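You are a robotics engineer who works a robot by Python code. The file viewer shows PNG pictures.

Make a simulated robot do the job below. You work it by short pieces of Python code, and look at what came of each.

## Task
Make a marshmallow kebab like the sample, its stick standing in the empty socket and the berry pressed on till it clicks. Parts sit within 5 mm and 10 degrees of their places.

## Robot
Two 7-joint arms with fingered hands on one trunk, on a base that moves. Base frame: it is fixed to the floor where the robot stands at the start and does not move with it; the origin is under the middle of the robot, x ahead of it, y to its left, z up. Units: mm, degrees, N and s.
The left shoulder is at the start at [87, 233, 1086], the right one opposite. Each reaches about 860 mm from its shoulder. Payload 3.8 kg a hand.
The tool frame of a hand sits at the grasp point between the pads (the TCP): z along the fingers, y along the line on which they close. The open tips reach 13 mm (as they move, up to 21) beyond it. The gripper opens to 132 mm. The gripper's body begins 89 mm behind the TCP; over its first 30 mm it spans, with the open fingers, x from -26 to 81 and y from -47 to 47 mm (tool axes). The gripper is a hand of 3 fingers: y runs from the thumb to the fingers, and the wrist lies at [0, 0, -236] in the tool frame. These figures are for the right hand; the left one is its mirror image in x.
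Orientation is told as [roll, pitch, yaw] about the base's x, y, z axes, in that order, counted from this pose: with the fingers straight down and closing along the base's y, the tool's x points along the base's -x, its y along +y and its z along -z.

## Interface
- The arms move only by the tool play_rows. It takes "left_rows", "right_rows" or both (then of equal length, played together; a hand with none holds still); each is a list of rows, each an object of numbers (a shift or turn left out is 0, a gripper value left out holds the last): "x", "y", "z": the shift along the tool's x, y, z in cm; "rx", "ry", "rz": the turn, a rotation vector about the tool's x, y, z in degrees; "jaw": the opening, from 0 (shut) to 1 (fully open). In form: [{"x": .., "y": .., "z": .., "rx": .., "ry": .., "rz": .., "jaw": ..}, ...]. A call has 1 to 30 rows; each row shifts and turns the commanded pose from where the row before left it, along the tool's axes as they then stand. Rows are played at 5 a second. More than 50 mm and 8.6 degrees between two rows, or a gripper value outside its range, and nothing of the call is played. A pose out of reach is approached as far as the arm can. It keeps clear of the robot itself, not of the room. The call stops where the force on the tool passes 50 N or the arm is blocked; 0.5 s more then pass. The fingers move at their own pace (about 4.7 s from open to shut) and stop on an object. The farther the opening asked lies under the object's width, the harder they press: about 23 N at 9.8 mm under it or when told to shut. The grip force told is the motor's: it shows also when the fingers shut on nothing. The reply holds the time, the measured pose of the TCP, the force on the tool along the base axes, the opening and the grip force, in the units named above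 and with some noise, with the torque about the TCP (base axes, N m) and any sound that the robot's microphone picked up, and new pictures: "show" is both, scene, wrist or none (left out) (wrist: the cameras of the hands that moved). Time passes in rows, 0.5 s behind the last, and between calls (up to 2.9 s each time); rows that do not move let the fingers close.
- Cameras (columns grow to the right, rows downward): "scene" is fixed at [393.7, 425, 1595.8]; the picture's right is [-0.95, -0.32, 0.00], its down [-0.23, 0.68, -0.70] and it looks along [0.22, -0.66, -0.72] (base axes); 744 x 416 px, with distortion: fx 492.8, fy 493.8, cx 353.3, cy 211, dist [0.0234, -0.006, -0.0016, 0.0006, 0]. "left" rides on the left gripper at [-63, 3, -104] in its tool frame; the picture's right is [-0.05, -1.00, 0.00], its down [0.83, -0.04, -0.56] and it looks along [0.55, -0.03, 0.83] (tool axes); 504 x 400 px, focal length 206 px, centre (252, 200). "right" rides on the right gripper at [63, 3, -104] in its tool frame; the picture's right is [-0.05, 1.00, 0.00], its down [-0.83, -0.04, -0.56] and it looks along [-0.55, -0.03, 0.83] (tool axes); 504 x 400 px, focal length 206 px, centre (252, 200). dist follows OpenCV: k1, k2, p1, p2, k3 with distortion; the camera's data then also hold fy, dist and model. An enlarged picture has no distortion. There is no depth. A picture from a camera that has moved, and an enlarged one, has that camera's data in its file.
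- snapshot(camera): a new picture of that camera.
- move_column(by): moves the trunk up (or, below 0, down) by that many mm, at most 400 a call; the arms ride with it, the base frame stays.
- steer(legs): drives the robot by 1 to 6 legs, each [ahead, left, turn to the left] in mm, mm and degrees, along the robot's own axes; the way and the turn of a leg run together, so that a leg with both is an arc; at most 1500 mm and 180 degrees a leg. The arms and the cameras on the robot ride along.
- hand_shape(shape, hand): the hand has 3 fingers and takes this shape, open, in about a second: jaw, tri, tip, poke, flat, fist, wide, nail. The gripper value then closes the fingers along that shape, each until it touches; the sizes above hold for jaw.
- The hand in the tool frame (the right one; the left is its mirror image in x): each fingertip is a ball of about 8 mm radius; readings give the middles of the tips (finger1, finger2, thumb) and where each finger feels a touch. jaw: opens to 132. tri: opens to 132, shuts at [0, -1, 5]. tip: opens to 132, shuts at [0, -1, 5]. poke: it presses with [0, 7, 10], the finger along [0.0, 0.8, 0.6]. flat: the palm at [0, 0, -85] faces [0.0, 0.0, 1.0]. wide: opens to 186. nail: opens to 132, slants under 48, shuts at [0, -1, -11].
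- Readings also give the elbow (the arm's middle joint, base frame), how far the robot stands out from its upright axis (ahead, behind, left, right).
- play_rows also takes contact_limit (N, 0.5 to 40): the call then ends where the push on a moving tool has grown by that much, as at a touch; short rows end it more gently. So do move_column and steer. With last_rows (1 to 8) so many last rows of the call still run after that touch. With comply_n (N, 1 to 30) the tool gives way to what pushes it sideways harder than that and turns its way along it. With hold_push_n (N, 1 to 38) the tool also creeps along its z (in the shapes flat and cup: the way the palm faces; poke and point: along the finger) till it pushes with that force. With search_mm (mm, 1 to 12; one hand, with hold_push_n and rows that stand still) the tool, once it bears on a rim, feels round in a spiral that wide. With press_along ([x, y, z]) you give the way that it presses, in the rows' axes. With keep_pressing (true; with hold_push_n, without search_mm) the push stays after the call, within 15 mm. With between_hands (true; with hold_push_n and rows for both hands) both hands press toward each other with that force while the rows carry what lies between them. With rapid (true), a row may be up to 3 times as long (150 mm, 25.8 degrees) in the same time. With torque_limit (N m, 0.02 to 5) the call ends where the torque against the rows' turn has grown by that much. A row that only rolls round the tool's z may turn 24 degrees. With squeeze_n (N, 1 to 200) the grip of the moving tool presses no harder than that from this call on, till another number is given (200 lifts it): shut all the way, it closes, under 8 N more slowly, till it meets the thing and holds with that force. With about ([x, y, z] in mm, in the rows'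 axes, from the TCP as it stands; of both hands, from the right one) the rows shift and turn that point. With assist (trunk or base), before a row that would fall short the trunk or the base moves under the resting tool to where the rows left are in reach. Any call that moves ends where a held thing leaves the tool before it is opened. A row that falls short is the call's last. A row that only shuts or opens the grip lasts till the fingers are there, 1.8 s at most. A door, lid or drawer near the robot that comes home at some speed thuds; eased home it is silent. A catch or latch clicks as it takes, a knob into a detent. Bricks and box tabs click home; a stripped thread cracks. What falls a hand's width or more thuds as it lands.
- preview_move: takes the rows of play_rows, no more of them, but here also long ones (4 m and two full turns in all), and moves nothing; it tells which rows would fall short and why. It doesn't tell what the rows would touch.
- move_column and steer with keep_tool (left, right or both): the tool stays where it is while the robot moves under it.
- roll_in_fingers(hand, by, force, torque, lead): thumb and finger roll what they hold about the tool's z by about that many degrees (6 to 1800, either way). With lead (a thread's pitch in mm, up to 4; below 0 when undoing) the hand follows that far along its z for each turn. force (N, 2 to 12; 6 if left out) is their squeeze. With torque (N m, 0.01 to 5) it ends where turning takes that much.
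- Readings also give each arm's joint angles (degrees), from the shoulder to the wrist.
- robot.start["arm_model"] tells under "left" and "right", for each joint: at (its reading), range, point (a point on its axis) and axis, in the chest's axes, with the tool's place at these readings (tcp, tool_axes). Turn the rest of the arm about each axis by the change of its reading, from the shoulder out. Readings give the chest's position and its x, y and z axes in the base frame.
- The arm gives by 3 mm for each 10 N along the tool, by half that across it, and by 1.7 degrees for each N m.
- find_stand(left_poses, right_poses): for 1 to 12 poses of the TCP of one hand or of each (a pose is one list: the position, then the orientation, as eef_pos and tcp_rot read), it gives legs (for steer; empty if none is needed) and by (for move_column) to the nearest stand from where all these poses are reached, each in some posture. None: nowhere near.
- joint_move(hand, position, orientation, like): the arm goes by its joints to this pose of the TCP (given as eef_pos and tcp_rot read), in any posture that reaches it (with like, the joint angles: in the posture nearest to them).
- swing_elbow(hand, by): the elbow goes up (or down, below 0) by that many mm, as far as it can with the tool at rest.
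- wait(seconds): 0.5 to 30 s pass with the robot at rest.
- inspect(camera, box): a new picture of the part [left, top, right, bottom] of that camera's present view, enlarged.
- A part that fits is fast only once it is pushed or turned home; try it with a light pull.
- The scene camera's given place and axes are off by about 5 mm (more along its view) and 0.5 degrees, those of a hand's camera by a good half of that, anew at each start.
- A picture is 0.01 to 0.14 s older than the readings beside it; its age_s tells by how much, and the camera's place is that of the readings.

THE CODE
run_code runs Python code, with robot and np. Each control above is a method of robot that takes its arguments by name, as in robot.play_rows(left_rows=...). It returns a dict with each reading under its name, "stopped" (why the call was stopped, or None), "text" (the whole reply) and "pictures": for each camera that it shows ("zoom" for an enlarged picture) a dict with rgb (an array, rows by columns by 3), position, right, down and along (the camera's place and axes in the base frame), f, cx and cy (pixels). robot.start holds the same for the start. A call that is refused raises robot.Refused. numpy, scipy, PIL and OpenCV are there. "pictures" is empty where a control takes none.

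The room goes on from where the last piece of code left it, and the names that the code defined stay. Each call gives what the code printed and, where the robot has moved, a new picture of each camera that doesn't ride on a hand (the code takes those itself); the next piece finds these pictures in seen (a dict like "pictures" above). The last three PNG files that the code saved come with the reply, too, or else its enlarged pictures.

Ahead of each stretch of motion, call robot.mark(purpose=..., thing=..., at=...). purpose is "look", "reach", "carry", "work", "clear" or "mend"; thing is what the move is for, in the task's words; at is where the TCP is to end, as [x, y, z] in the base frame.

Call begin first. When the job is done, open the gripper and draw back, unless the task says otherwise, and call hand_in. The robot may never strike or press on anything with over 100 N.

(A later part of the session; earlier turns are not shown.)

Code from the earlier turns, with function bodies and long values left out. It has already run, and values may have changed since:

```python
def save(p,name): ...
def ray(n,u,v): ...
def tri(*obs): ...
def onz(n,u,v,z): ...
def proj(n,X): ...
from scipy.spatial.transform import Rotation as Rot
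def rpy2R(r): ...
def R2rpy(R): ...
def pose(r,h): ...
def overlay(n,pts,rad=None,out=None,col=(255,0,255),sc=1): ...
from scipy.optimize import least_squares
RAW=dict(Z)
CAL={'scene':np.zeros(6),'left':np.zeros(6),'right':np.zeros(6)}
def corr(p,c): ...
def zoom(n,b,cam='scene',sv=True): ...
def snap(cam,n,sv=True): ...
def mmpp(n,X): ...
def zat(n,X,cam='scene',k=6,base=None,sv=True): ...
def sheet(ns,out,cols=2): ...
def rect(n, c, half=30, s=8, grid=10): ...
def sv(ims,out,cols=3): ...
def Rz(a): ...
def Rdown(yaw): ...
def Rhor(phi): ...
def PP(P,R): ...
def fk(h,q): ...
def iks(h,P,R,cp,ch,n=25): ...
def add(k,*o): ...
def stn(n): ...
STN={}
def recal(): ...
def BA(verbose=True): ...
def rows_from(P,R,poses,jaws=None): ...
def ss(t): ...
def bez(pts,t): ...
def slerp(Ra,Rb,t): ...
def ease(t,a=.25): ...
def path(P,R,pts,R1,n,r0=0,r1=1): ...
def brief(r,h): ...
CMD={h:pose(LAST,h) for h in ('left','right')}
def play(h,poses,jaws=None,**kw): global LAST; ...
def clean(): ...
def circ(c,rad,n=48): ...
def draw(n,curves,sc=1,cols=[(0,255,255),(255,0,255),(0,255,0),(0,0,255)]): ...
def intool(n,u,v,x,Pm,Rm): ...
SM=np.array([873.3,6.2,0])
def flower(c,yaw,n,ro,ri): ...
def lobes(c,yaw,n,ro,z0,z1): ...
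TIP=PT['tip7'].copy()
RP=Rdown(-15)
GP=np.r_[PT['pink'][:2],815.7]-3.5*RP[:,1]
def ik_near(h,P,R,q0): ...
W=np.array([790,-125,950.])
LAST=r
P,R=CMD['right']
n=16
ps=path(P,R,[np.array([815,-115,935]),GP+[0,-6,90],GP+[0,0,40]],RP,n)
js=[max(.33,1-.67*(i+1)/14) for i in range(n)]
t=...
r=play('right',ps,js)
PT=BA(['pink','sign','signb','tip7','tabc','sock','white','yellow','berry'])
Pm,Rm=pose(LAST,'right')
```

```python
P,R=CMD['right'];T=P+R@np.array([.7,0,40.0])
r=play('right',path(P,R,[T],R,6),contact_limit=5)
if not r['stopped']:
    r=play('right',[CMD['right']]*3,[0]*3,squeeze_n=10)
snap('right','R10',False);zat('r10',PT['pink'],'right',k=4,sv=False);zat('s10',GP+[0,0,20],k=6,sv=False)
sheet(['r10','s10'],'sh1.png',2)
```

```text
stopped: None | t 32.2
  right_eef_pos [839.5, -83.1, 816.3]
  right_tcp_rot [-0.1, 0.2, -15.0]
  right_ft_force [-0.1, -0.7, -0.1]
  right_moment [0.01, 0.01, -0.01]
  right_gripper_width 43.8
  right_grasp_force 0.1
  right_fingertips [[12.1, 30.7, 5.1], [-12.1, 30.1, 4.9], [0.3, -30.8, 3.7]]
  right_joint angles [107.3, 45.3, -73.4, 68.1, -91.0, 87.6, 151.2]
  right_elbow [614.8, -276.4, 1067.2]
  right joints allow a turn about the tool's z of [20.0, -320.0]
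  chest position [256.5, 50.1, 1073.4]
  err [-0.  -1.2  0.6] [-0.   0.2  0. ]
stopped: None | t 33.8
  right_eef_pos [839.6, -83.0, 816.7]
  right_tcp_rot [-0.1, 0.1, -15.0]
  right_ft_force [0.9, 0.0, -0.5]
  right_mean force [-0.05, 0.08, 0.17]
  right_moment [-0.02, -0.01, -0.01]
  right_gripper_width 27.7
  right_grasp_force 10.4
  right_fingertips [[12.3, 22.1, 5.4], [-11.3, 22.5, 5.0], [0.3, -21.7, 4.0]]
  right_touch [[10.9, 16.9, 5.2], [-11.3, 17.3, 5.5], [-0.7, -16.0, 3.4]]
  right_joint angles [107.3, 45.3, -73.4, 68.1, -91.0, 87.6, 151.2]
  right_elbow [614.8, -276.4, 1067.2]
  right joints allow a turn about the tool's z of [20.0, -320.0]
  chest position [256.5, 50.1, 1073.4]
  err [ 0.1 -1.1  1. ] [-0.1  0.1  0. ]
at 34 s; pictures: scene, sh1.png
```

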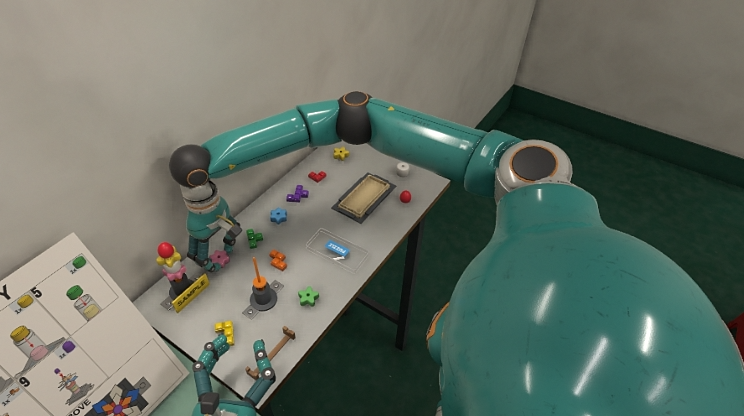

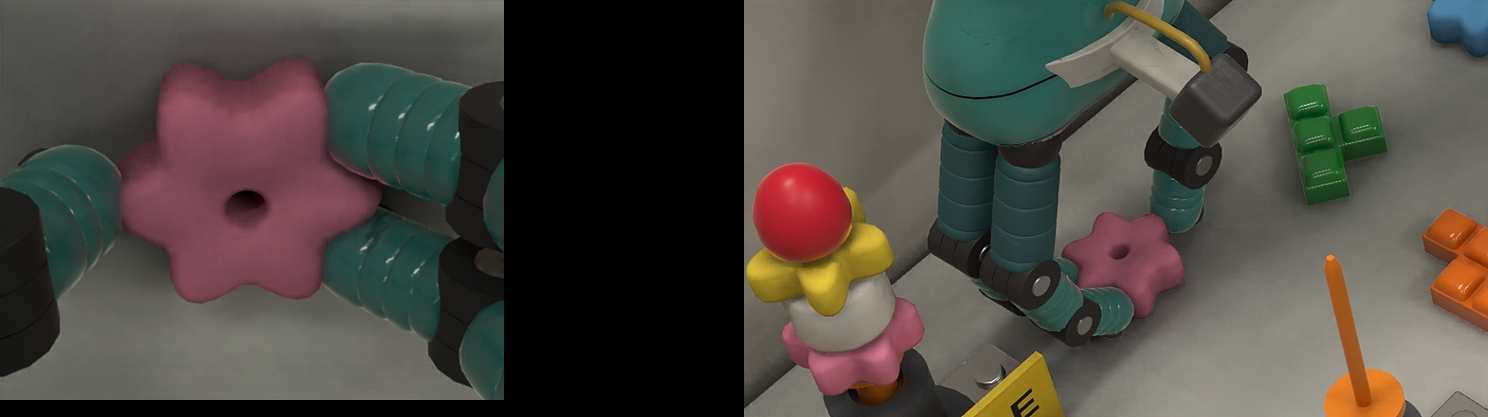

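```python
Pm,Rm=pose(LAST,'right');h=onz('r10',246.5,208,815.7);print(h,tri(('r10',246.5,208),('s10',376,252)))
HP=Rm.T@(h-Pm);print(HP)
TIP=PT['tip7'].copy();RT=Rdown(-1);T=TIP+[0,0,15+7]-RT@HP
P,R=CMD['right']
ps=path(P,R,[P+[0,0,60],P+[-5,0,170],T+[15,-6,25],T],RT,14,.2,1)
for Q,S in ps: b=Q+S@HP-[0,0,15];print(b,np.linalg.norm((b-TIP)[:2]).round())
assert all((Q+S@HP)[2]-15>TIP[2]+5 or np.linalg.norm((Q-TIP)[:2])>70 for Q,S in ps)
robot.mark(purpose='carry',thing='pink marshmallow',at=(T-[0,0,77]).tolist())
r=play('right',ps)
def views(i,c=None,kr=4):
    c=TIP if c is None else c
    zat('r%d'%i,c+[0,0,12],'right',k=kr,sv=False);zat('l%d'%i,c+[0,0,5],'left',k=7,sv=False);zat('s%d'%i,c,k=9,sv=False)
    cv=[np.array([TIP,TIP+[0,0,40]])]
    sv([draw('r%d'%i,cv,1.5),draw('l%d'%i,cv,1.5),draw('s%d'%i,cv)],'v.png',2)
views(11)
```

```text
[841.5 -79.5 815.7] (array([840.8, -79.5, 815.9]), array([0.5, 0.5]))
[-1.   3.9  1. ]
[841.5 -78.4 803. ] 136.0
[841.3 -78.4 813.6] 136.0
[840.4 -78.1 832.4] 135.0
[837.  -76.8 858.8] 131.0
[830.  -73.9 885.1] 124.0
[819.1 -69.1 908.3] 112.0
[804.5 -62.6 926.8] 96.0
[786.8 -54.7 939.9] 76.0
[767.4 -45.8 947. ] 55.0
[747.9 -37.  948.3] 34.0
[731.4 -29.5 944.7] 15.0
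[722.  -25.3 939.7] 5.0
[718.1 -23.6 935.9] 1.0
[717.2 -23.3 934.5] 0.0
stopped: None | t 37.0
  right_eef_pos [714.1, -28.7, 951.2]
  right_tcp_rot [-0.1, 0.1, -0.6]
  right_ft_force [0.8, -0.8, 0.7]
  right_moment [0.02, -0.02, -0.03]
  right_gripper_width 27.7
  right_grasp_force 9.9
  right_fingertips [[12.3, 22.1, 5.4], [-11.3, 22.5, 5.0], [0.3, -21.7, 4.0]]
  right_touch [[11.1, 16.9, 4.6], [-11.2, 17.1, 5.7], [0.4, -15.7, 3.6]]
  right_joint angles [120.3, 53.3, -70.8, 97.6, -78.0, 96.7, 162.9]
  right_elbow [598.4, -301.6, 1147.2]
  right joints allow a turn about the tool's z of [10.0, -330.0]
  chest position [256.1, 49.5, 1074.4]
  err [-2.1 -1.6  0.7] [-0.1  0.1  0.4]
at 37 s; pictures: scene, v.png
```

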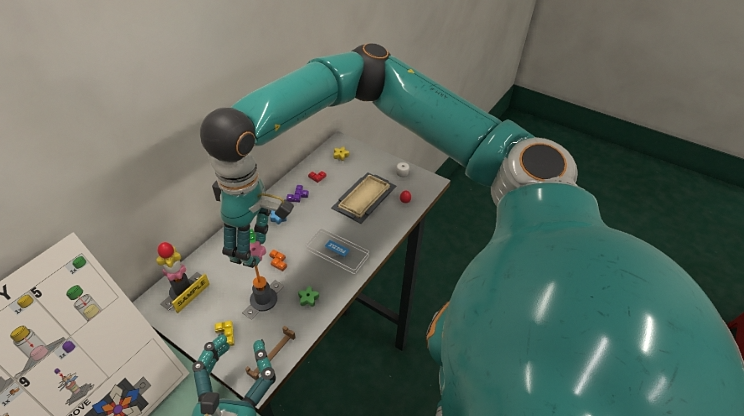

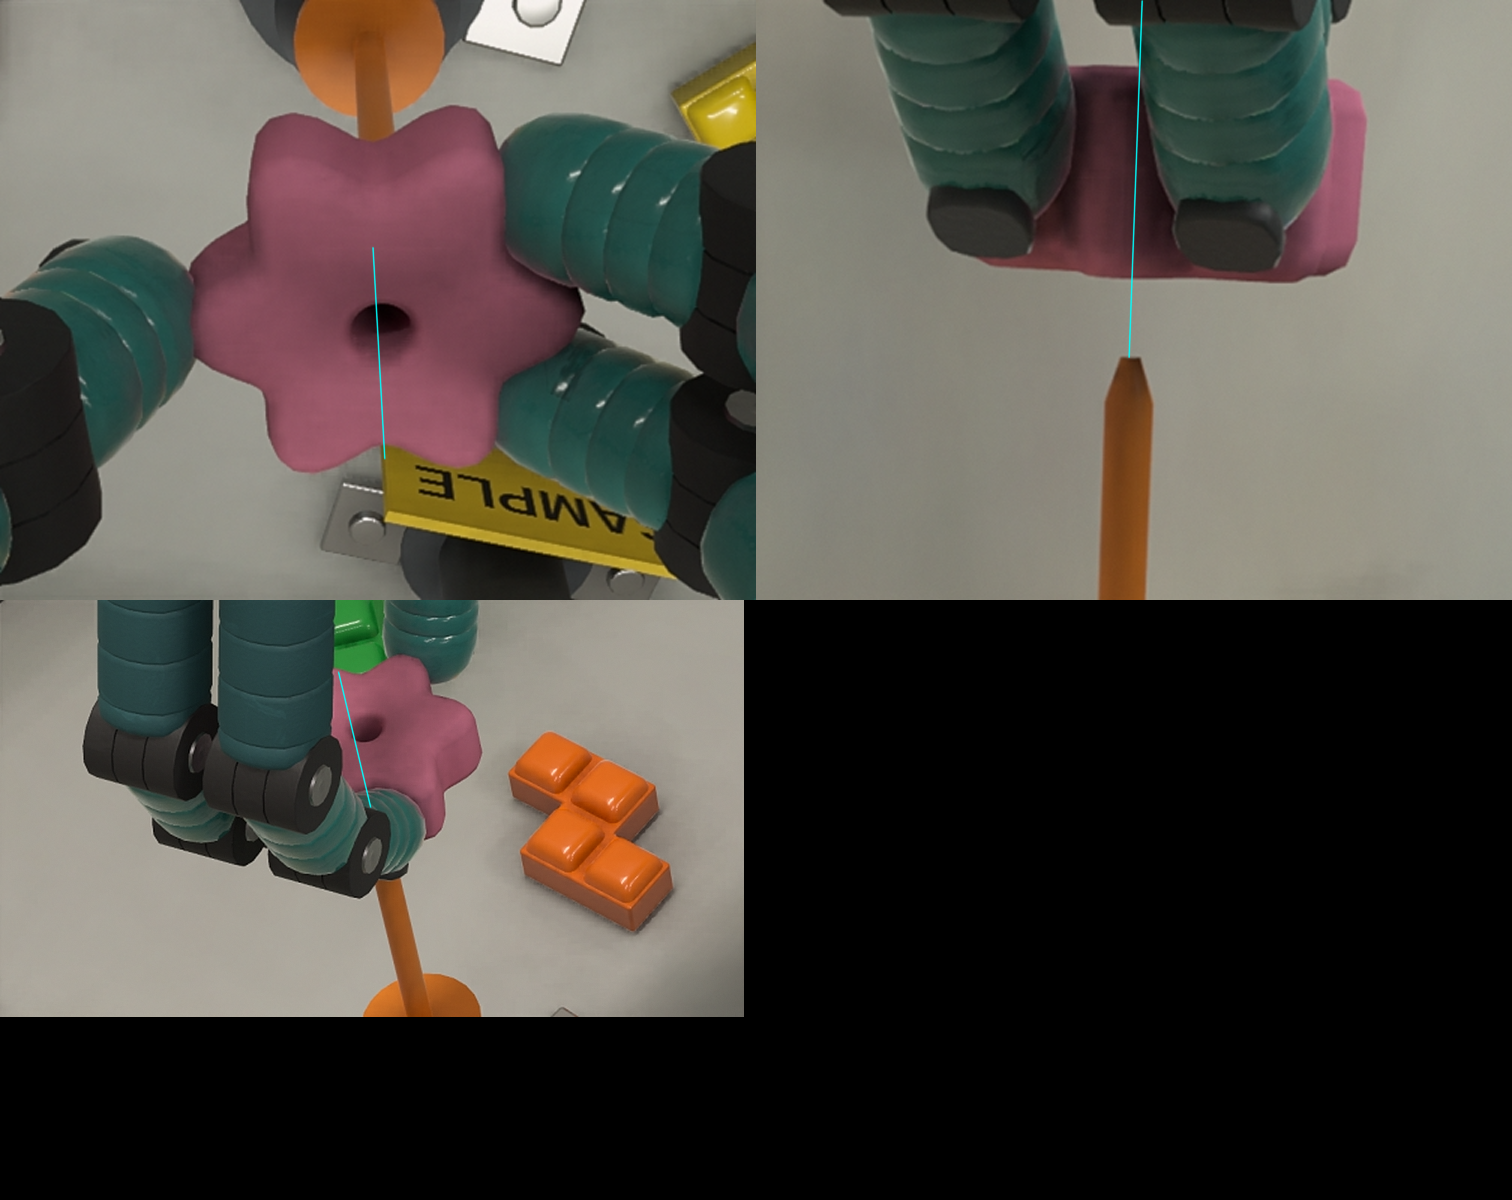

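```python
def fitstn(obs):
    s=stn(obs[0][1][0]);cam=s[0]
    def f(x):
        return np.concatenate([x/np.array([.7,.7,.7,.08,.08,.08])]+[(proj(corr(RAW[n],CAL[cam]+x),X)-[u,v])/(RAW[n]['f']*.0015) for X,(n,u,v) in obs])
    x=least_squares(f,np.zeros(6));STN[s]=x.x;recal();print('stn',np.round(x.x,2).tolist(),x.fun[6:])
print(tri(('r11',254,218),('s11',367,127)))
fitstn([(PT['col7'],('r11',248.5,30)),(PT['tabc3'],('r11',373,42)),(PT['sign'],('r11',257,348.5))])
h,e=tri(('r11',254,218),('s11',367,127));print(h,e,TIP-h, onz('r11',254,218,950.3),onz('s11',367,127,950.3))
cv=[flower(h-[0,0,2],29,6,19,14),flower(h-[0,0,13],29,6,19,14)]
sv([draw('r11',cv+[circ(h,3.5),circ(PT['col7'],12)],1.5),draw('l11',cv,1.5),draw('s11',cv+[circ(h,3.5)])],'v.png',2)
```

```text
(array([713.2, -23. , 952.9]), array([0.4, 0.4]))
stn [-1.1, 0.24, 0.21, -0.0, -0.02, 0.01] [-2.2  0.1  2.2  1.3 -0.3 -1.3]
[714.1 -24.1 951.4] [0.3 0.3] [  3.1   0.8 -23.9] [714.5 -24.  950.3] [715.  -25.  950.3]
at 37 s; pictures: v.png
```

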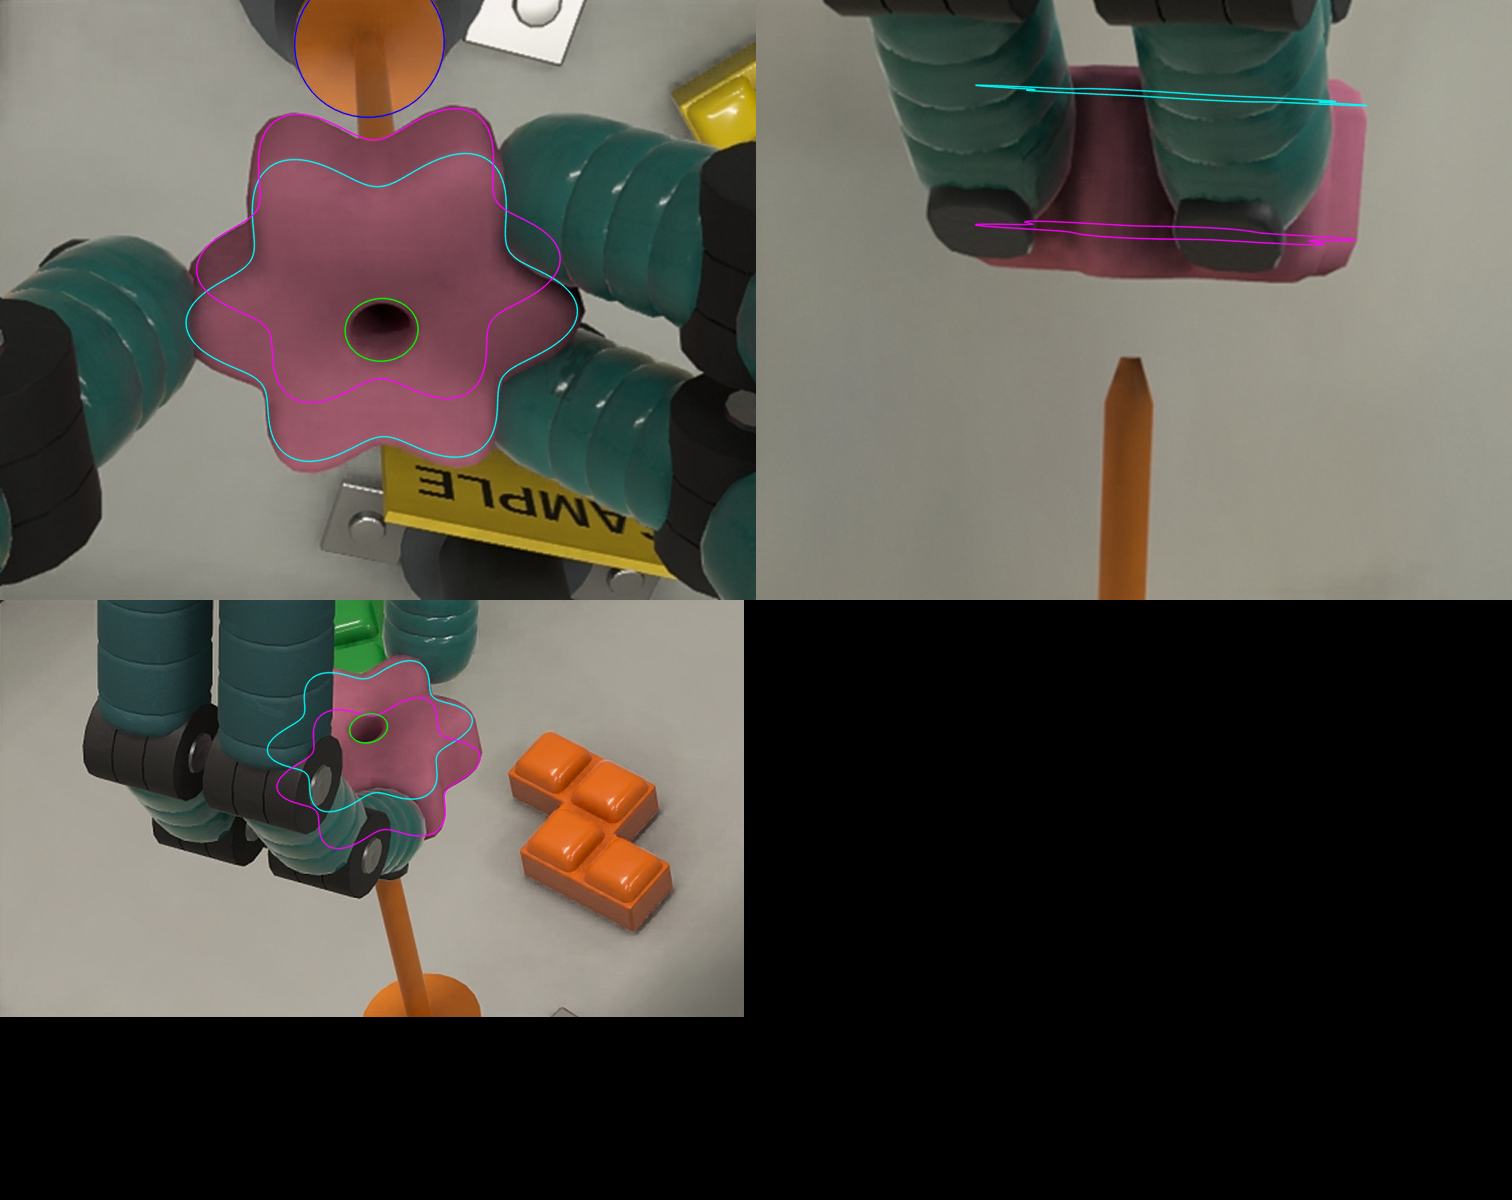

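```python
P,R=CMD['right'];T=P+[3.0,1.0,-5.5]
r=play('right',path(P,R,[T],R,3))
views(12)
```

```text
stopped: None | t 37.9
  right_eef_pos [717.6, -26.9, 945.8]
  right_tcp_rot [-0.1, 0.1, -0.6]
  right_ft_force [-0.3, 0.4, -0.8]
  right_moment [0.01, -0.01, 0.01]
  right_gripper_width 27.7
  right_grasp_force 9.9
  right_fingertips [[12.3, 22.1, 5.4], [-11.3, 22.5, 5.0], [0.3, -21.7, 4.0]]
  right_touch [[10.8, 17.5, 4.3], [-10.9, 17.6, 4.9], [0.6, -15.4, 3.9]]
  right_joint angles [119.9, 52.9, -71.1, 97.2, -78.6, 96.2, 162.6]
  right_elbow [597.4, -296.9, 1143.5]
  right joints allow a turn about the tool's z of [10.0, -330.0]
  chest position [256.1, 49.4, 1074.4]
  err [-1.6 -0.8  0.8] [-0.1  0.1  0.4]
at 38 s; pictures: scene, v.png
```

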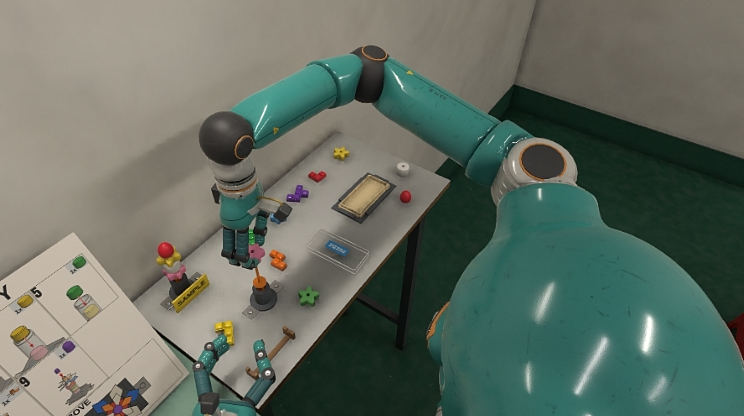

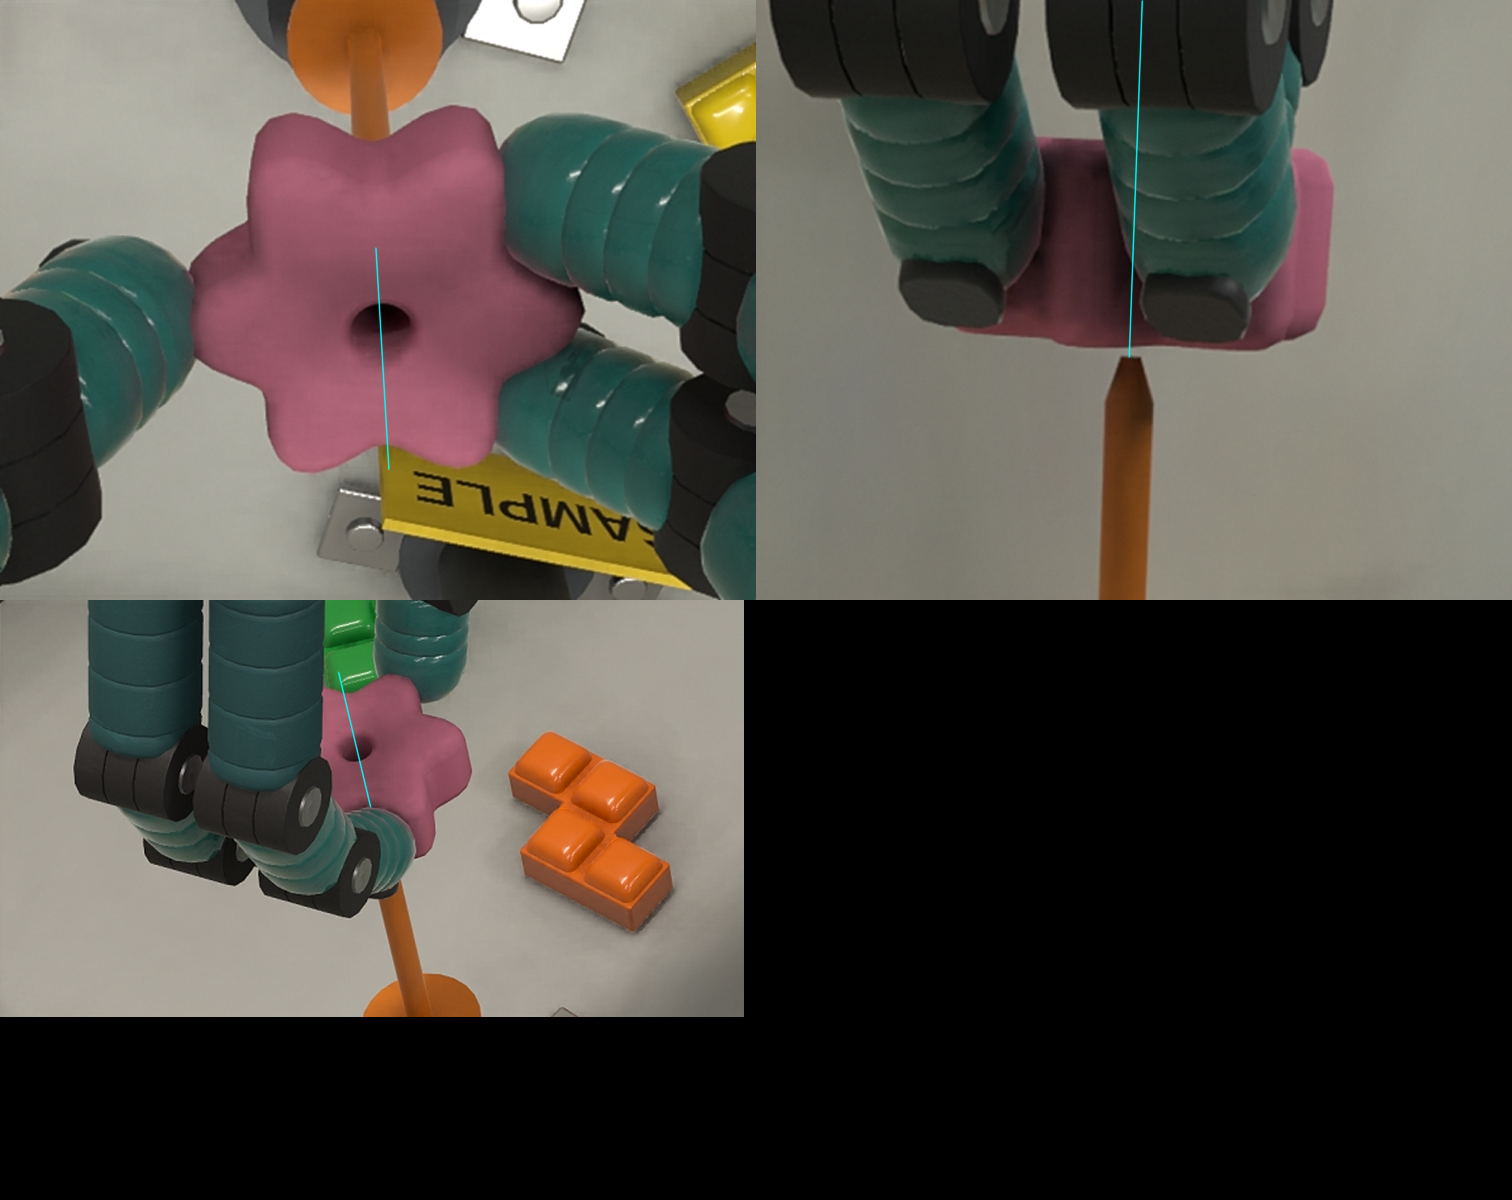

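```python
P,R=CMD['right']
def down(P,R,ks,d=(0,0,0),k0=3): return [(P+np.array(d)*min(1,k/k0)-[0,0,k],R) for k in ks]
r=play('right',down(P,R,[2,4,7,11,16,21,26,31,36,41,46,51,56,61,66,69,71,72.5]),contact_limit=5)
views(13,np.r_[TIP[:2],LAST['right_eef_pos'][2]-15])
```

```text
stopped: None | t 41.9
  right_eef_pos [718.2, -28.0, 874.3]
  right_tcp_rot [0.0, 0.0, -0.6]
  right_ft_force [1.2, 0.1, 2.3]
  right_moment [0.02, -0.02, -0.02]
  right_gripper_width 27.7
  right_grasp_force 10.7
  right_fingertips [[12.3, 22.1, 5.4], [-11.3, 22.5, 5.0], [0.3, -21.7, 4.0]]
  right_touch [[11.6, 16.9, 4.7], [-10.0, 17.6, 5.3], [0.6, -15.8, 4.4]]
  right_joint angles [113.2, 52.1, -74.1, 100.0, -85.0, 90.0, 163.7]
  right_elbow [599.8, -301.9, 1107.6]
  right joints allow a turn about the tool's z of [10.0, -330.0]
  chest position [256.0, 49.5, 1074.4]
  err [-1.  -1.9  1.8] [-0.  -0.   0.4]
at 42 s; pictures: scene, v.png
```

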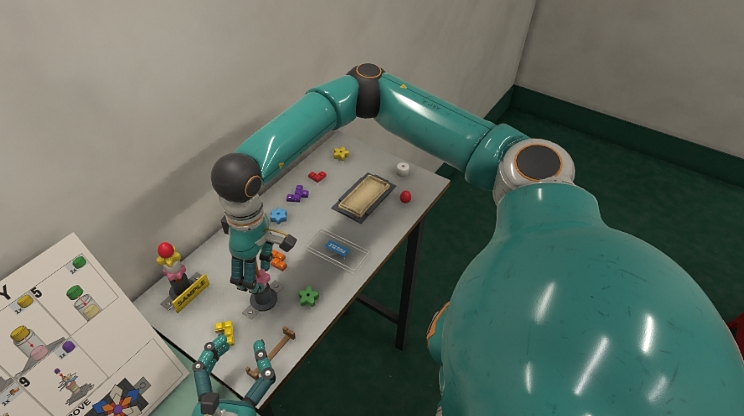

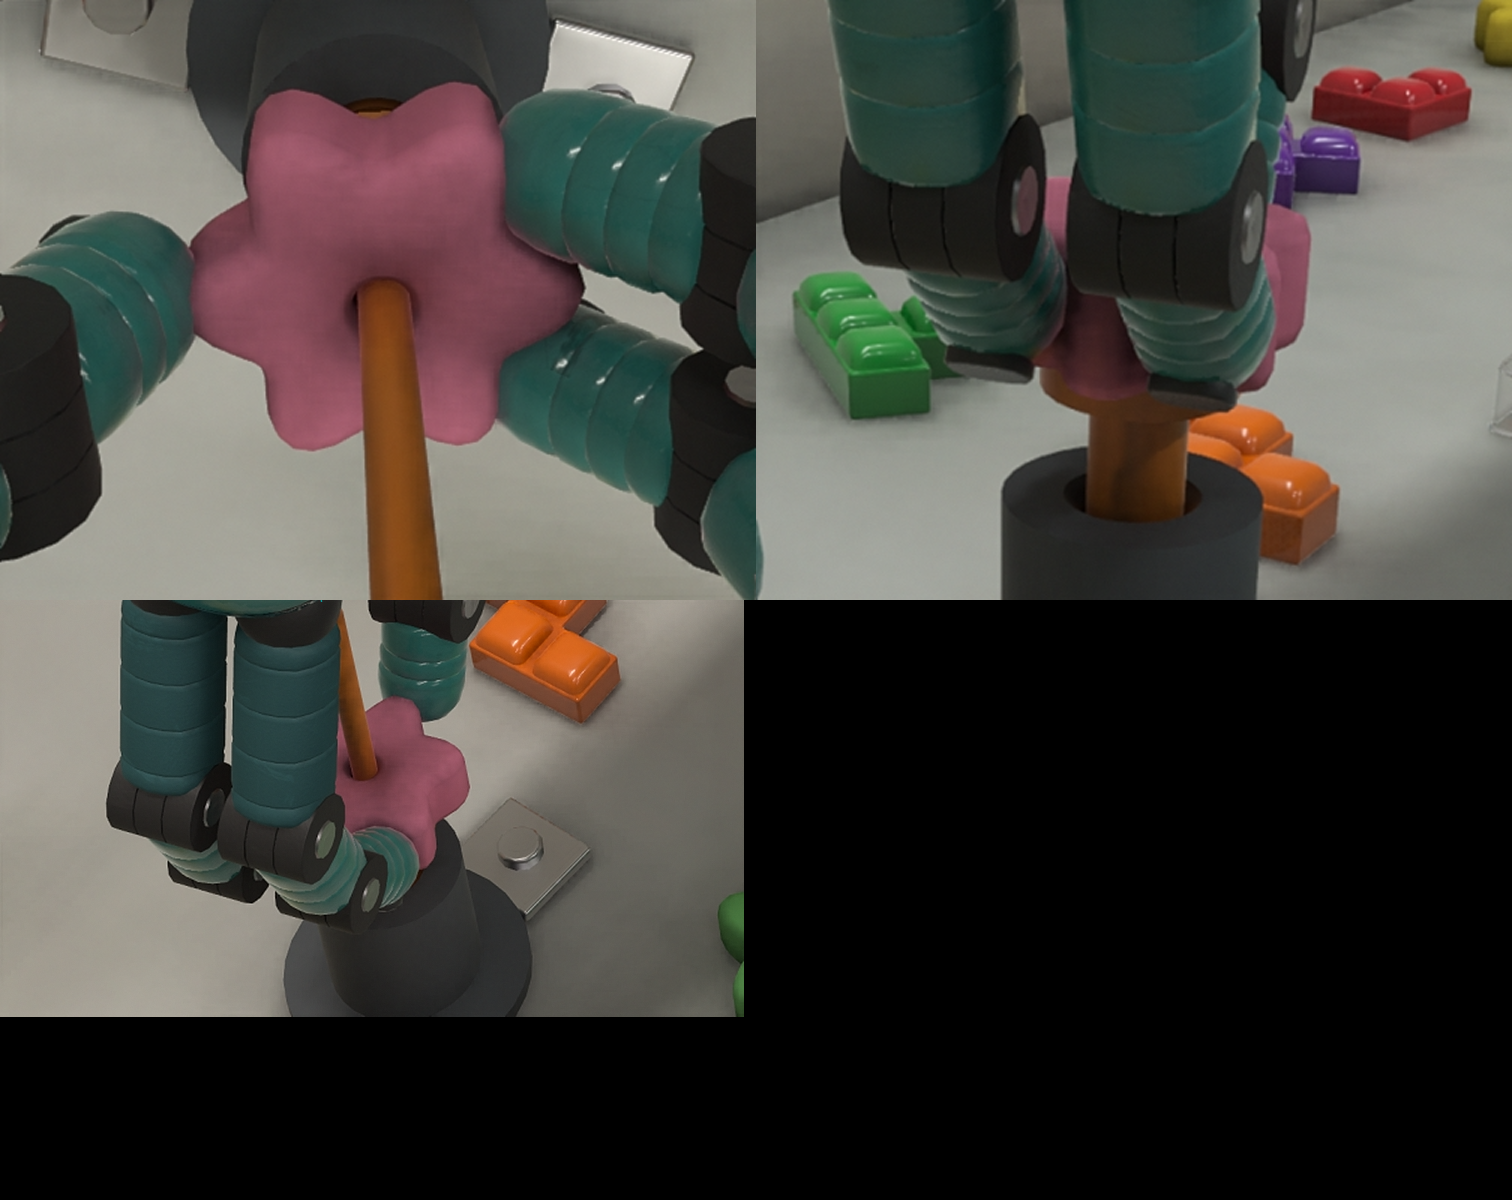

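```python
P,R=CMD['right']
def trip(X,yaw,yaw2): 
    Ra,Rb=Rdown(yaw),Rdown(yaw2)
    return [(np.r_[X[:2],890],Ra),(np.r_[X[:2],816],Ra),(np.r_[X[:2],900],Ra),(TIP+[0,0,30],Rb),(TIP-[0,0,25],Rb),(TIP+[0,0,30],Rb)]
for yw in (-1,-30,-50):
    ps=[(P+[0,0,80],R)]+trip(PT['white'],yw,10)+trip(PT['yellow'],-37,38)+trip(PT['berry'],yw,10)
    print(yw,robot.preview_move(right_rows=rows_from(P,R,ps))['text'])
for k in ['white','yellow','berry']: print(k,ik_near('right',np.r_[PT[k][:2],817],Rdown(-1),np.array([90,70,-70,100,-85,90,130.])))
```

```text
-1 every row is in reach
right fingertips at the last pose, as now bent (base frame): [[701.0, -5.0, 953.0], [724.0, -1.0, 953.0], [720.0, -46.0, 954.0]]
-30 every row is in reach
right fingertips at the last pose, as now bent (base frame): [[701.0, -5.0, 953.0], [724.0, -1.0, 953.0], [720.0, -46.0, 954.0]]
-50 right hand would fall short: row 17, 18, 19 (row 17: joint 2 at its end (1 is at the shoulder); short by 100.0 mm and 16.0 degrees; another posture of the arm reaches the last pose; with assist the robot looks for a place from which the rows are in reach)
right fingertips at the last pose, as now bent (base frame): [[701.0, -5.0, 953.0], [724.0, -1.0, 953.0], [720.0, -46.0, 954.0]]
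white [ 87.8 124.1 -85.9 119.4 -78.   61.5 105.1]
yellow [ 83.6  96.4 -68.   84.2 -79.3  77.   99.7]
berry [   9.5   64.8   31.2  133.5 -101.5  115.   123.8]
at 42 s; pictures: scene
```

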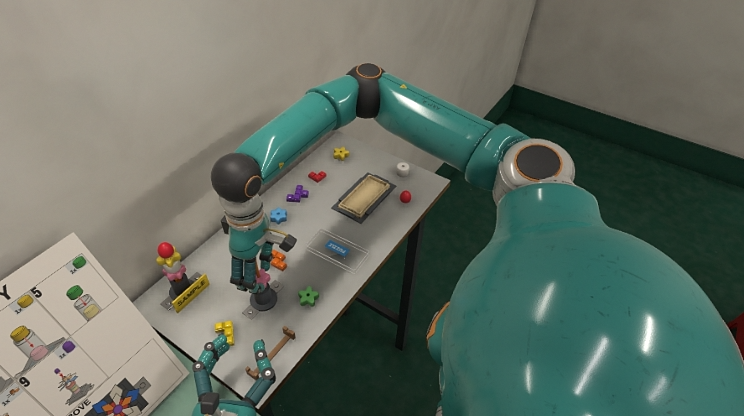

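```python
def release(up,jaw=.37):
    P,R=CMD['right'];T=P+[0,0,up]
    robot.mark(purpose='clear',thing=THING,at=T.tolist())
    ps=[(P,R)]*3+path(P,R,[T],R,max(4,int(up/13)))
    return play('right',ps,[jaw]*len(ps))
THING='pink marshmallow';r=release(80)
P,R=CMD['right'];GW=np.r_[PT['white'][:2],819.5]-1.8*R[:,1]
ps=path(P,R,[P+[-20,-120,10],GW+[15,40,130],GW+[0,0,42]],R,15)
t=robot.preview_move(right_rows=rows_from(P,R,ps+[(GW,R),(GW+[0,0,60],R),(TIP+[0,0,35],R)]))['text'];print(t)
if t.startswith('every') and not r['stopped']:
    robot.mark(purpose='reach',thing='white marshmallow',at=GW.tolist())
    r=play('right',ps)
    snap('right','R14');zat('r14',PT['white'],'right',k=4,sv=False);zat('s14',GW+[0,0,20],k=8,sv=False);zat('l14',TIP-[0,0,40],'left',k=4,sv=False)
    sheet(['r14','l14','s14'],'sh1.png',2)
```

```text
stopped: None | t 45.0
  right_eef_pos [717.5, -27.7, 953.4]
  right_tcp_rot [-0.1, 0.1, -0.6]
  right_ft_force [-0.6, -0.5, -0.3]
  right_moment [-0.04, -0.03, -0.01]
  right_gripper_width 47.7
  right_grasp_force 0.0
  right_fingertips [[11.9, 31.7, 5.2], [-12.0, 32.8, 5.3], [0.4, -33.8, 4.1]]
  right_joint angles [120.0, 52.8, -70.0, 96.8, -78.4, 97.4, 162.5]
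  right_elbow [599.3, -296.9, 1144.8]
  right joints allow a turn about the tool's z of [10.0, -330.0]
  chest position [256.1, 49.4, 1074.4]
  err [-1.7 -1.6  0.9] [-0.1  0.1  0.4]
every row is in reach
right fingertips at the last pose, as now bent (base frame): [[705.0, 8.0, 958.0], [729.0, 7.0, 958.0], [716.0, -57.0, 959.0]]
Traceback (most recent call last):
  File "code39", line 12, in <module>
    r=play('right',ps)
  File "code16", line 23, in play
    r=robot.play_rows(**{h+'_rows':rows},**kw);LAST=r;LOG.append(r)
Refused: row 6 steps farther than a row can; nothing moved
at 45 s; pictures: scene
```

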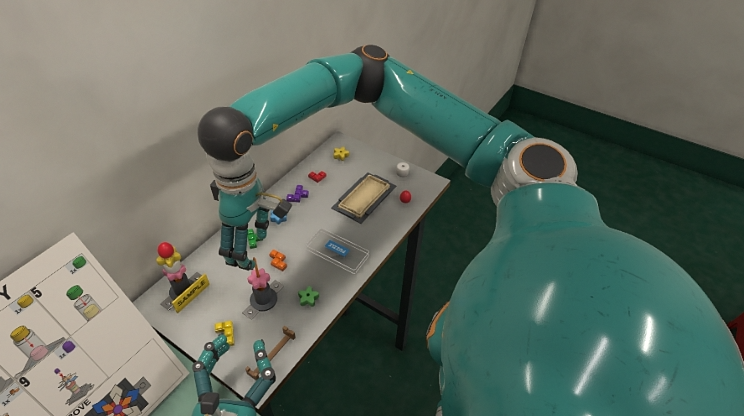

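```python
def apath(P,R,pts,R1,vmax=38,wmax=7,r0=0,r1=1):
    ts=np.linspace(0,1,300);C=np.array([bez([P]+list(pts),t) for t in ts]);s=np.r_[0,np.cumsum(np.linalg.norm(np.diff(C,axis=0),axis=1))]
    ang=np.degrees(Rot.from_matrix(R.T@R1).magnitude())
    n=int(np.ceil(max(s[-1]/vmax/.7,ang/wmax/.75/(r1-r0),4)))
    return [(bez([P]+list(pts),np.interp(ease(i/n,.3)*s[-1],s,ts)),slerp(R,R1,ease((i/n-r0)/(r1-r0)))) for i in range(1,n+1)]
ps=apath(P,R,[P+[-20,-120,10],GW+[15,40,130],GW+[0,0,42]],R)
r=play('right',ps)
snap('right','R14');zat('r14',PT['white'],'right',k=4,sv=False);zat('s14',GW+[0,0,20],k=8,sv=False);zat('l14',TIP-[0,0,40],'left',k=4,sv=False)
sheet(['r14','l14','s14'],'sh1.png',2)
```

```text
stopped: None | t 49.2
  right_eef_pos [552.4, -456.1, 862.3]
  right_tcp_rot [-0.1, 0.1, -0.6]
  right_ft_force [-0.1, -0.3, -0.2]
  right_moment [-0.05, -0.01, -0.01]
  right_gripper_width 47.7
  right_grasp_force 0.0
  right_fingertips [[11.9, 31.7, 5.2], [-12.0, 32.8, 5.3], [0.4, -33.8, 4.1]]
  right_joint angles [94.7, 126.9, -84.1, 118.2, -74.9, 70.8, 102.5]
  right_elbow [268.3, -485.8, 1188.3]
  right joints allow a turn about the tool's z of [70.0, -270.0]
  chest position [255.9, 50.4, 1075.6]
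  err [ 1.8 -2.2  0.8] [-0.1  0.1  0.4]
at 49 s; pictures: scene, R14.png, sh1.png
```

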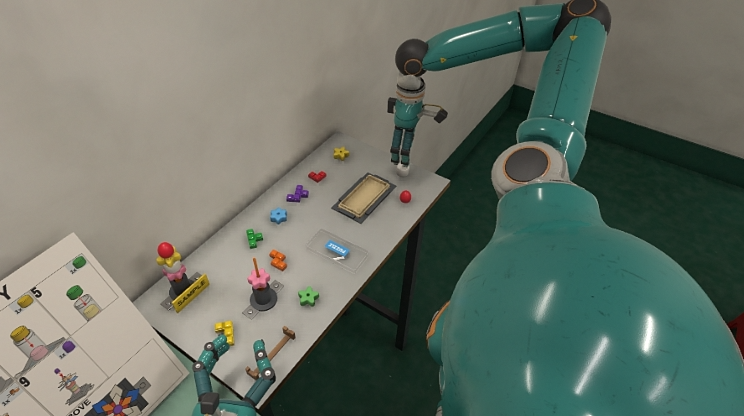

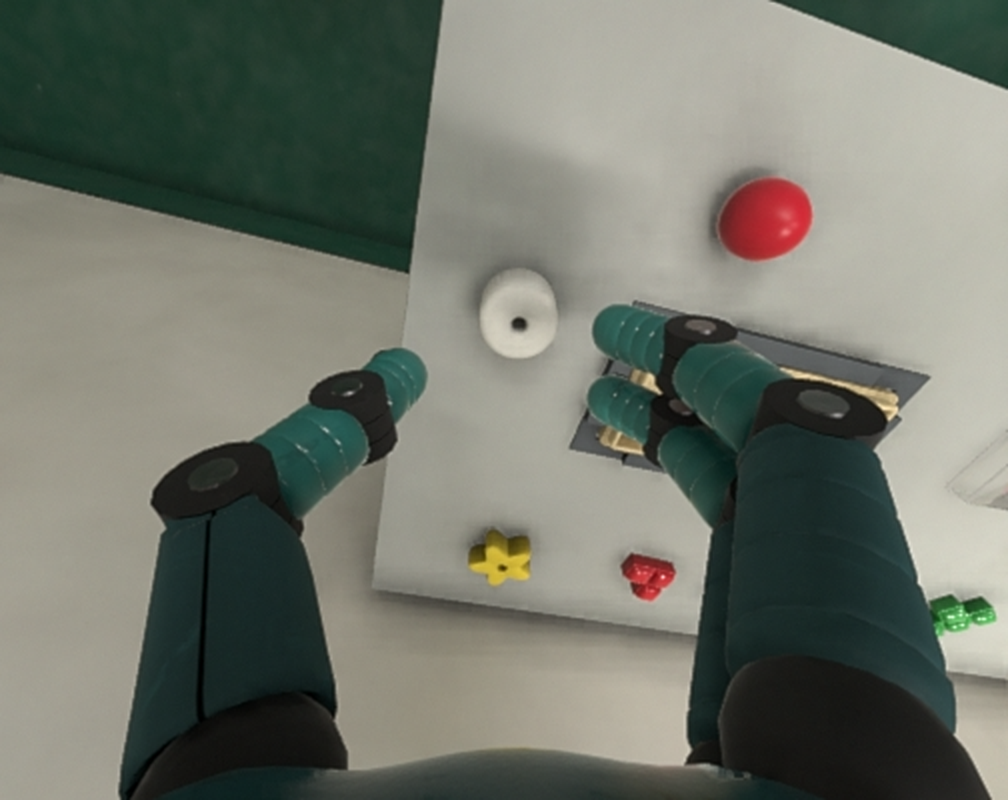

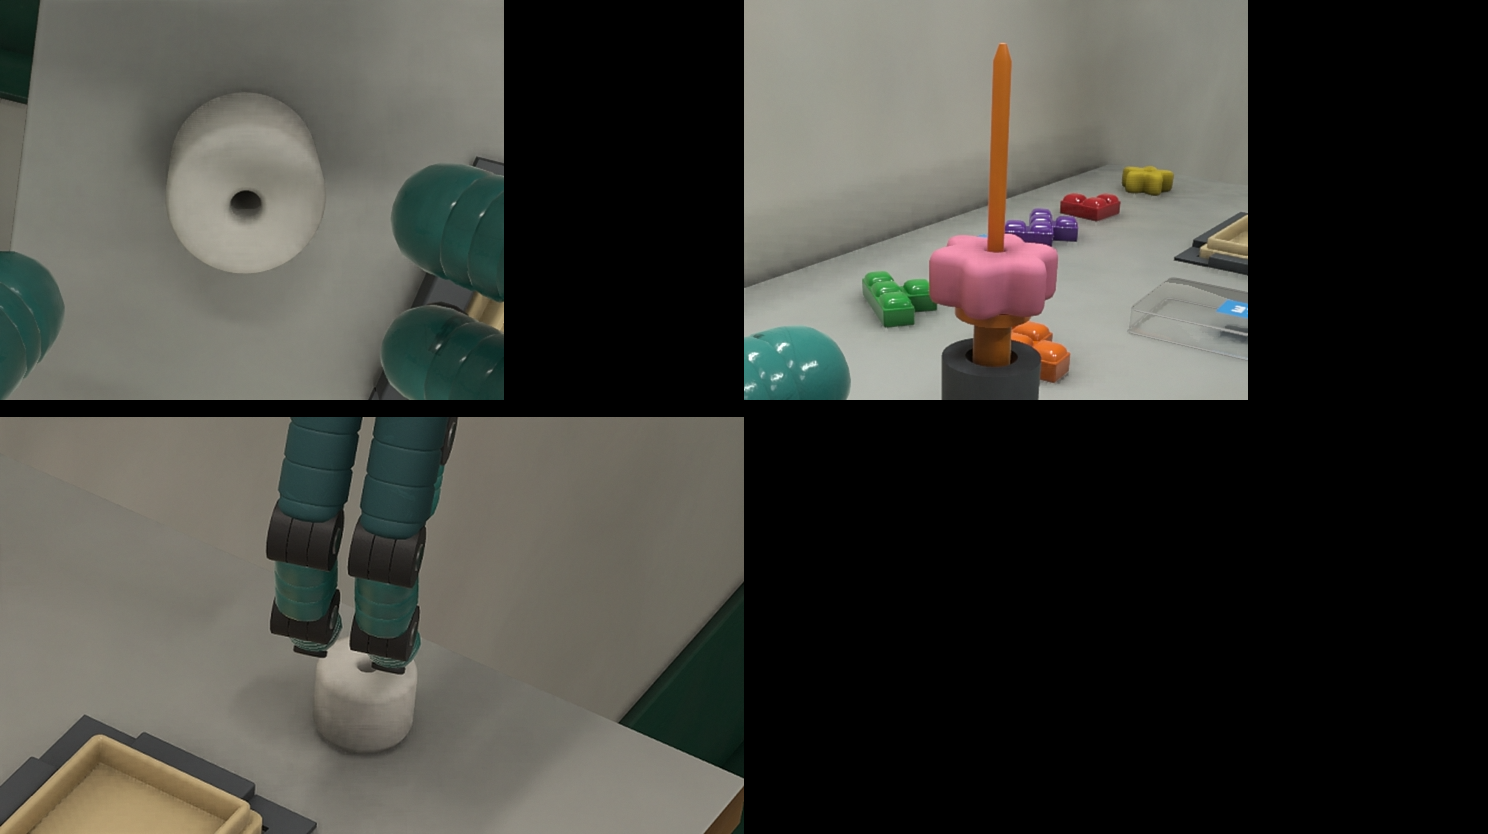

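```python
zat('r14y',PT['yellow'],'right',k=8,sv=False);zat('r14b',PT['berry'],'right',k=5,sv=False)
Pm,Rm=pose(LAST,'right');h=onz('r14',246,207,825.3);ht=Rm.T@(h-Pm);print(h,PT['white'],ht)
P,R=CMD['right'];T=P+R@(ht-[-.5,1.8,-5.5])
r=play('right',path(P,R,[np.r_[T[:2],P[2]-12],T],R,6),contact_limit=5)
if not r['stopped']:
    r=play('right',[CMD['right']]*3,[0]*3,squeeze_n=10)
zat('r15',PT['white'],'right',k=4,sv=False);zat('s15',GW+[0,0,10],k=9,sv=False)
sheet(['r15','s15','r14y','r14b'],'sh1.png',2)
```

```text
[ 552.4 -453.3  825.3] [ 550.6 -452.1  825.5] [ 0.   2.8 37. ]
stopped: None | t 51.6
  right_eef_pos [553.1, -454.9, 820.7]
  right_tcp_rot [-0.1, 0.1, -0.6]
  right_ft_force [0.0, -0.6, -0.4]
  right_moment [0.0, -0.02, 0.0]
  right_gripper_width 47.7
  right_grasp_force 0.0
  right_fingertips [[11.9, 31.7, 5.2], [-12.0, 32.8, 5.3], [0.4, -33.8, 4.1]]
  right_joint angles [90.8, 124.0, -88.0, 118.6, -78.2, 63.0, 104.1]
  right_elbow [284.7, -486.9, 1188.4]
  right joints allow a turn about the tool's z of [70.0, -270.0]
  chest position [255.9, 50.4, 1075.6]
  err [ 3.  -2.   1.7] [-0.1  0.1  0.4]
stopped: None | t 53.7
  right_eef_pos [553.1, -454.9, 821.1]
  right_tcp_rot [-0.1, 0.1, -0.6]
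  right_ft_force [-0.8, 0.0, -0.1]
  right_mean force [-0.05, -0.03, 0.11]
  right_moment [0.0, 0.02, -0.01]
  right_gripper_width 22.2
  right_grasp_force 8.3
  right_fingertips [[12.1, 20.6, 5.6], [-12.3, 20.5, 5.2], [-0.2, -18.6, 3.8]]
  right_touch [[8.0, 15.8, 4.6], [-9.1, 15.9, 5.3], [-0.6, -12.3, 3.5]]
  right_joint angles [90.8, 124.1, -87.9, 118.6, -78.2, 63.1, 104.1]
  right_elbow [284.7, -486.9, 1188.4]
  right joints allow a turn about the tool's z of [70.0, -270.0]
  chest position [255.9, 50.4, 1075.6]
  err [ 3.  -2.   2.1] [-0.1  0.1  0.4]
at 54 s; pictures: scene, sh1.png
```

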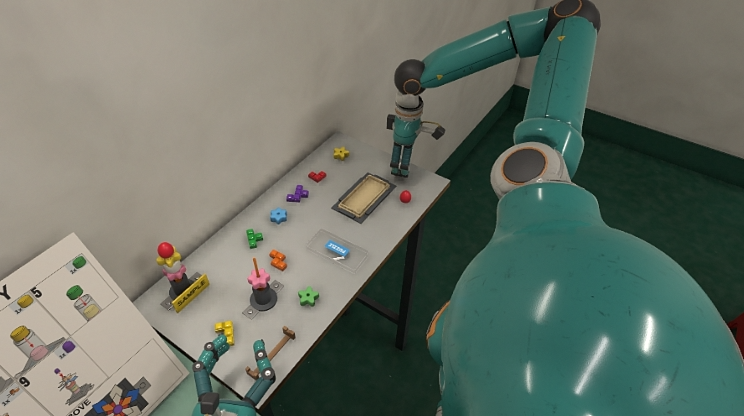

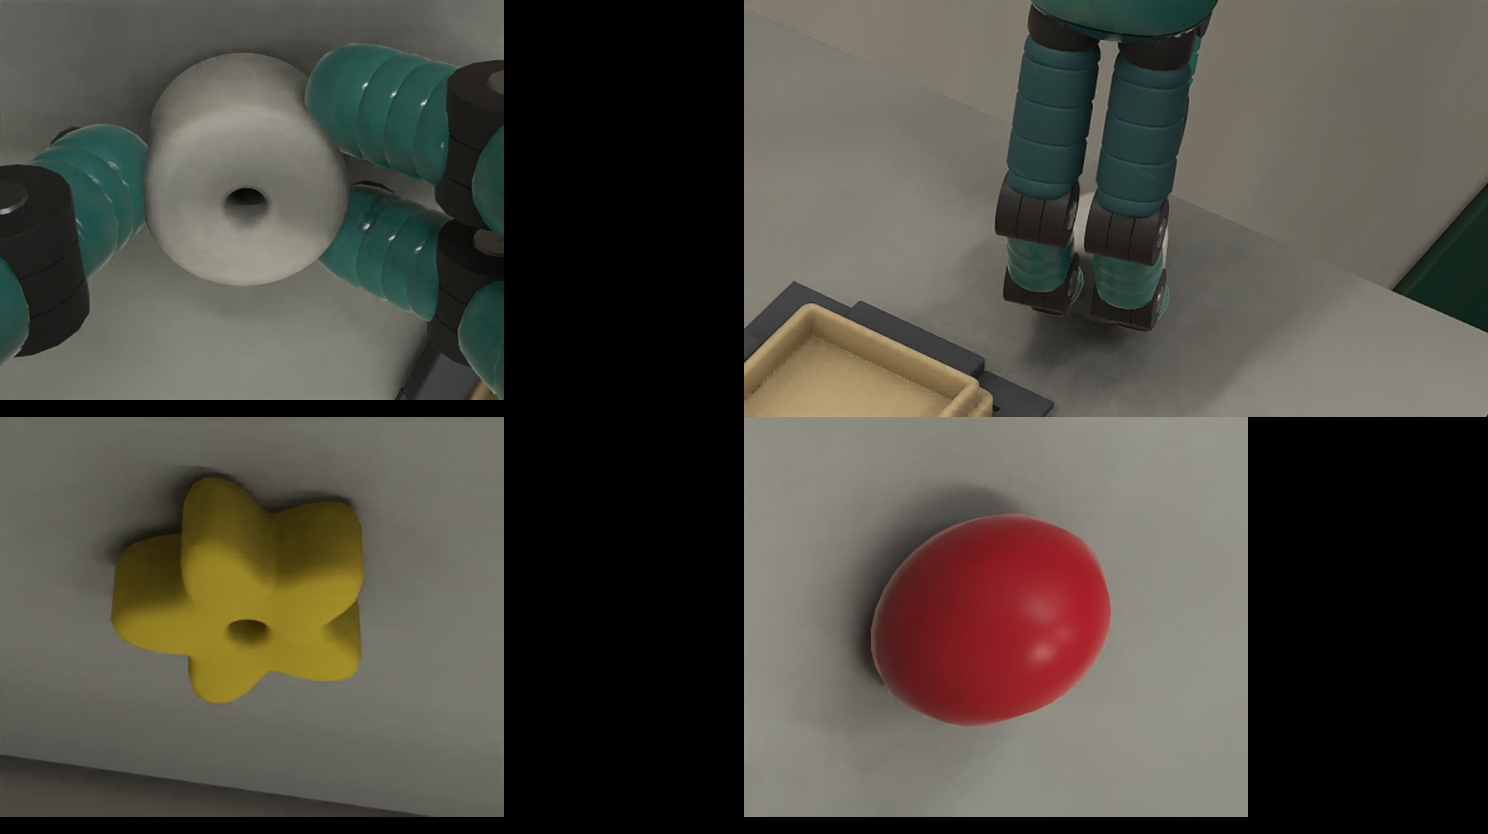

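```python
Pm,Rm=pose(LAST,'right');h=onz('r15',246,207,825.3);HW=Rm.T@(h-Pm);print(HW)
BIAS=np.array([2.5,1.6,-1.0])
P,R=CMD['right'];T=TIP+[0,0,25+5]-R@HW+BIAS
ps=apath(P,R,[P+[0,0,130],P+[40,110,170],T+[-20,-50,45],T],R)
for Q,S in ps[-8:]: b=Q+S@HW-[0,0,25];print(b,np.linalg.norm((b-TIP)[:2]).round())
print([q for q,_ in ps[:5]])
t=robot.preview_move(right_rows=rows_from(P,R,ps+[(T-[0,0,60],R)]))['text'];print(t)
if t.startswith('every'):
    robot.mark(purpose='carry',thing='white marshmallow',at=(T-[0,0,60]).tolist())
    r=play('right',ps);views(16)
```

```text
[ 1.5  1.8 -4.2]
[ 667.5 -150.2  958.3] 136.0
[ 681.4 -116.1  956.5] 99.0
[693.5 -86.2 953.2] 67.0
[703.3 -62.  948.6] 41.0
[710.8 -43.5 943.3] 21.0
[716.  -30.9 937.8] 8.0
[718.8 -23.8 933.3] 2.0
[719.7 -21.7 931.5] 3.0
[array([ 550.1, -452.9,  822. ]), array([ 550.3, -452.5,  830.8]), array([ 550.8, -450.9,  845.4]), array([ 552.6, -446.3,  865.4]), array([ 556.6, -435.5,  889.2])]
every row is in reach
right fingertips at the last pose, as now bent (base frame): [[709.0, -5.0, 888.0], [733.0, -4.0, 888.0], [720.0, -44.0, 889.0]]
stopped: None | t 58.2
  right_eef_pos [720.0, -24.4, 952.3]
  right_tcp_rot [-0.2, -0.1, -0.6]
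  right_ft_force [-0.2, -0.9, -1.0]
  right_moment [0.01, -0.01, 0.0]
  right_gripper_width 22.6
  right_grasp_force 9.9
  right_fingertips [[12.1, 20.6, 5.6], [-12.3, 20.5, 5.2], [0.2, -18.0, 3.4]]
  right_touch [[7.2, 14.1, 5.3], [-9.0, 17.4, 4.9], [-1.1, -11.8, 4.0]]
  right_joint angles [119.1, 51.9, -68.6, 96.3, -79.6, 98.3, 162.8]
  right_elbow [601.0, -293.6, 1139.7]
  right joints allow a turn about the tool's z of [10.0, -330.0]
  chest position [256.1, 50.5, 1075.1]
  err [-1.2 -0.9 -0. ] [-0.2 -0.1  0.4]
at 58 s; pictures: scene, v.png
```

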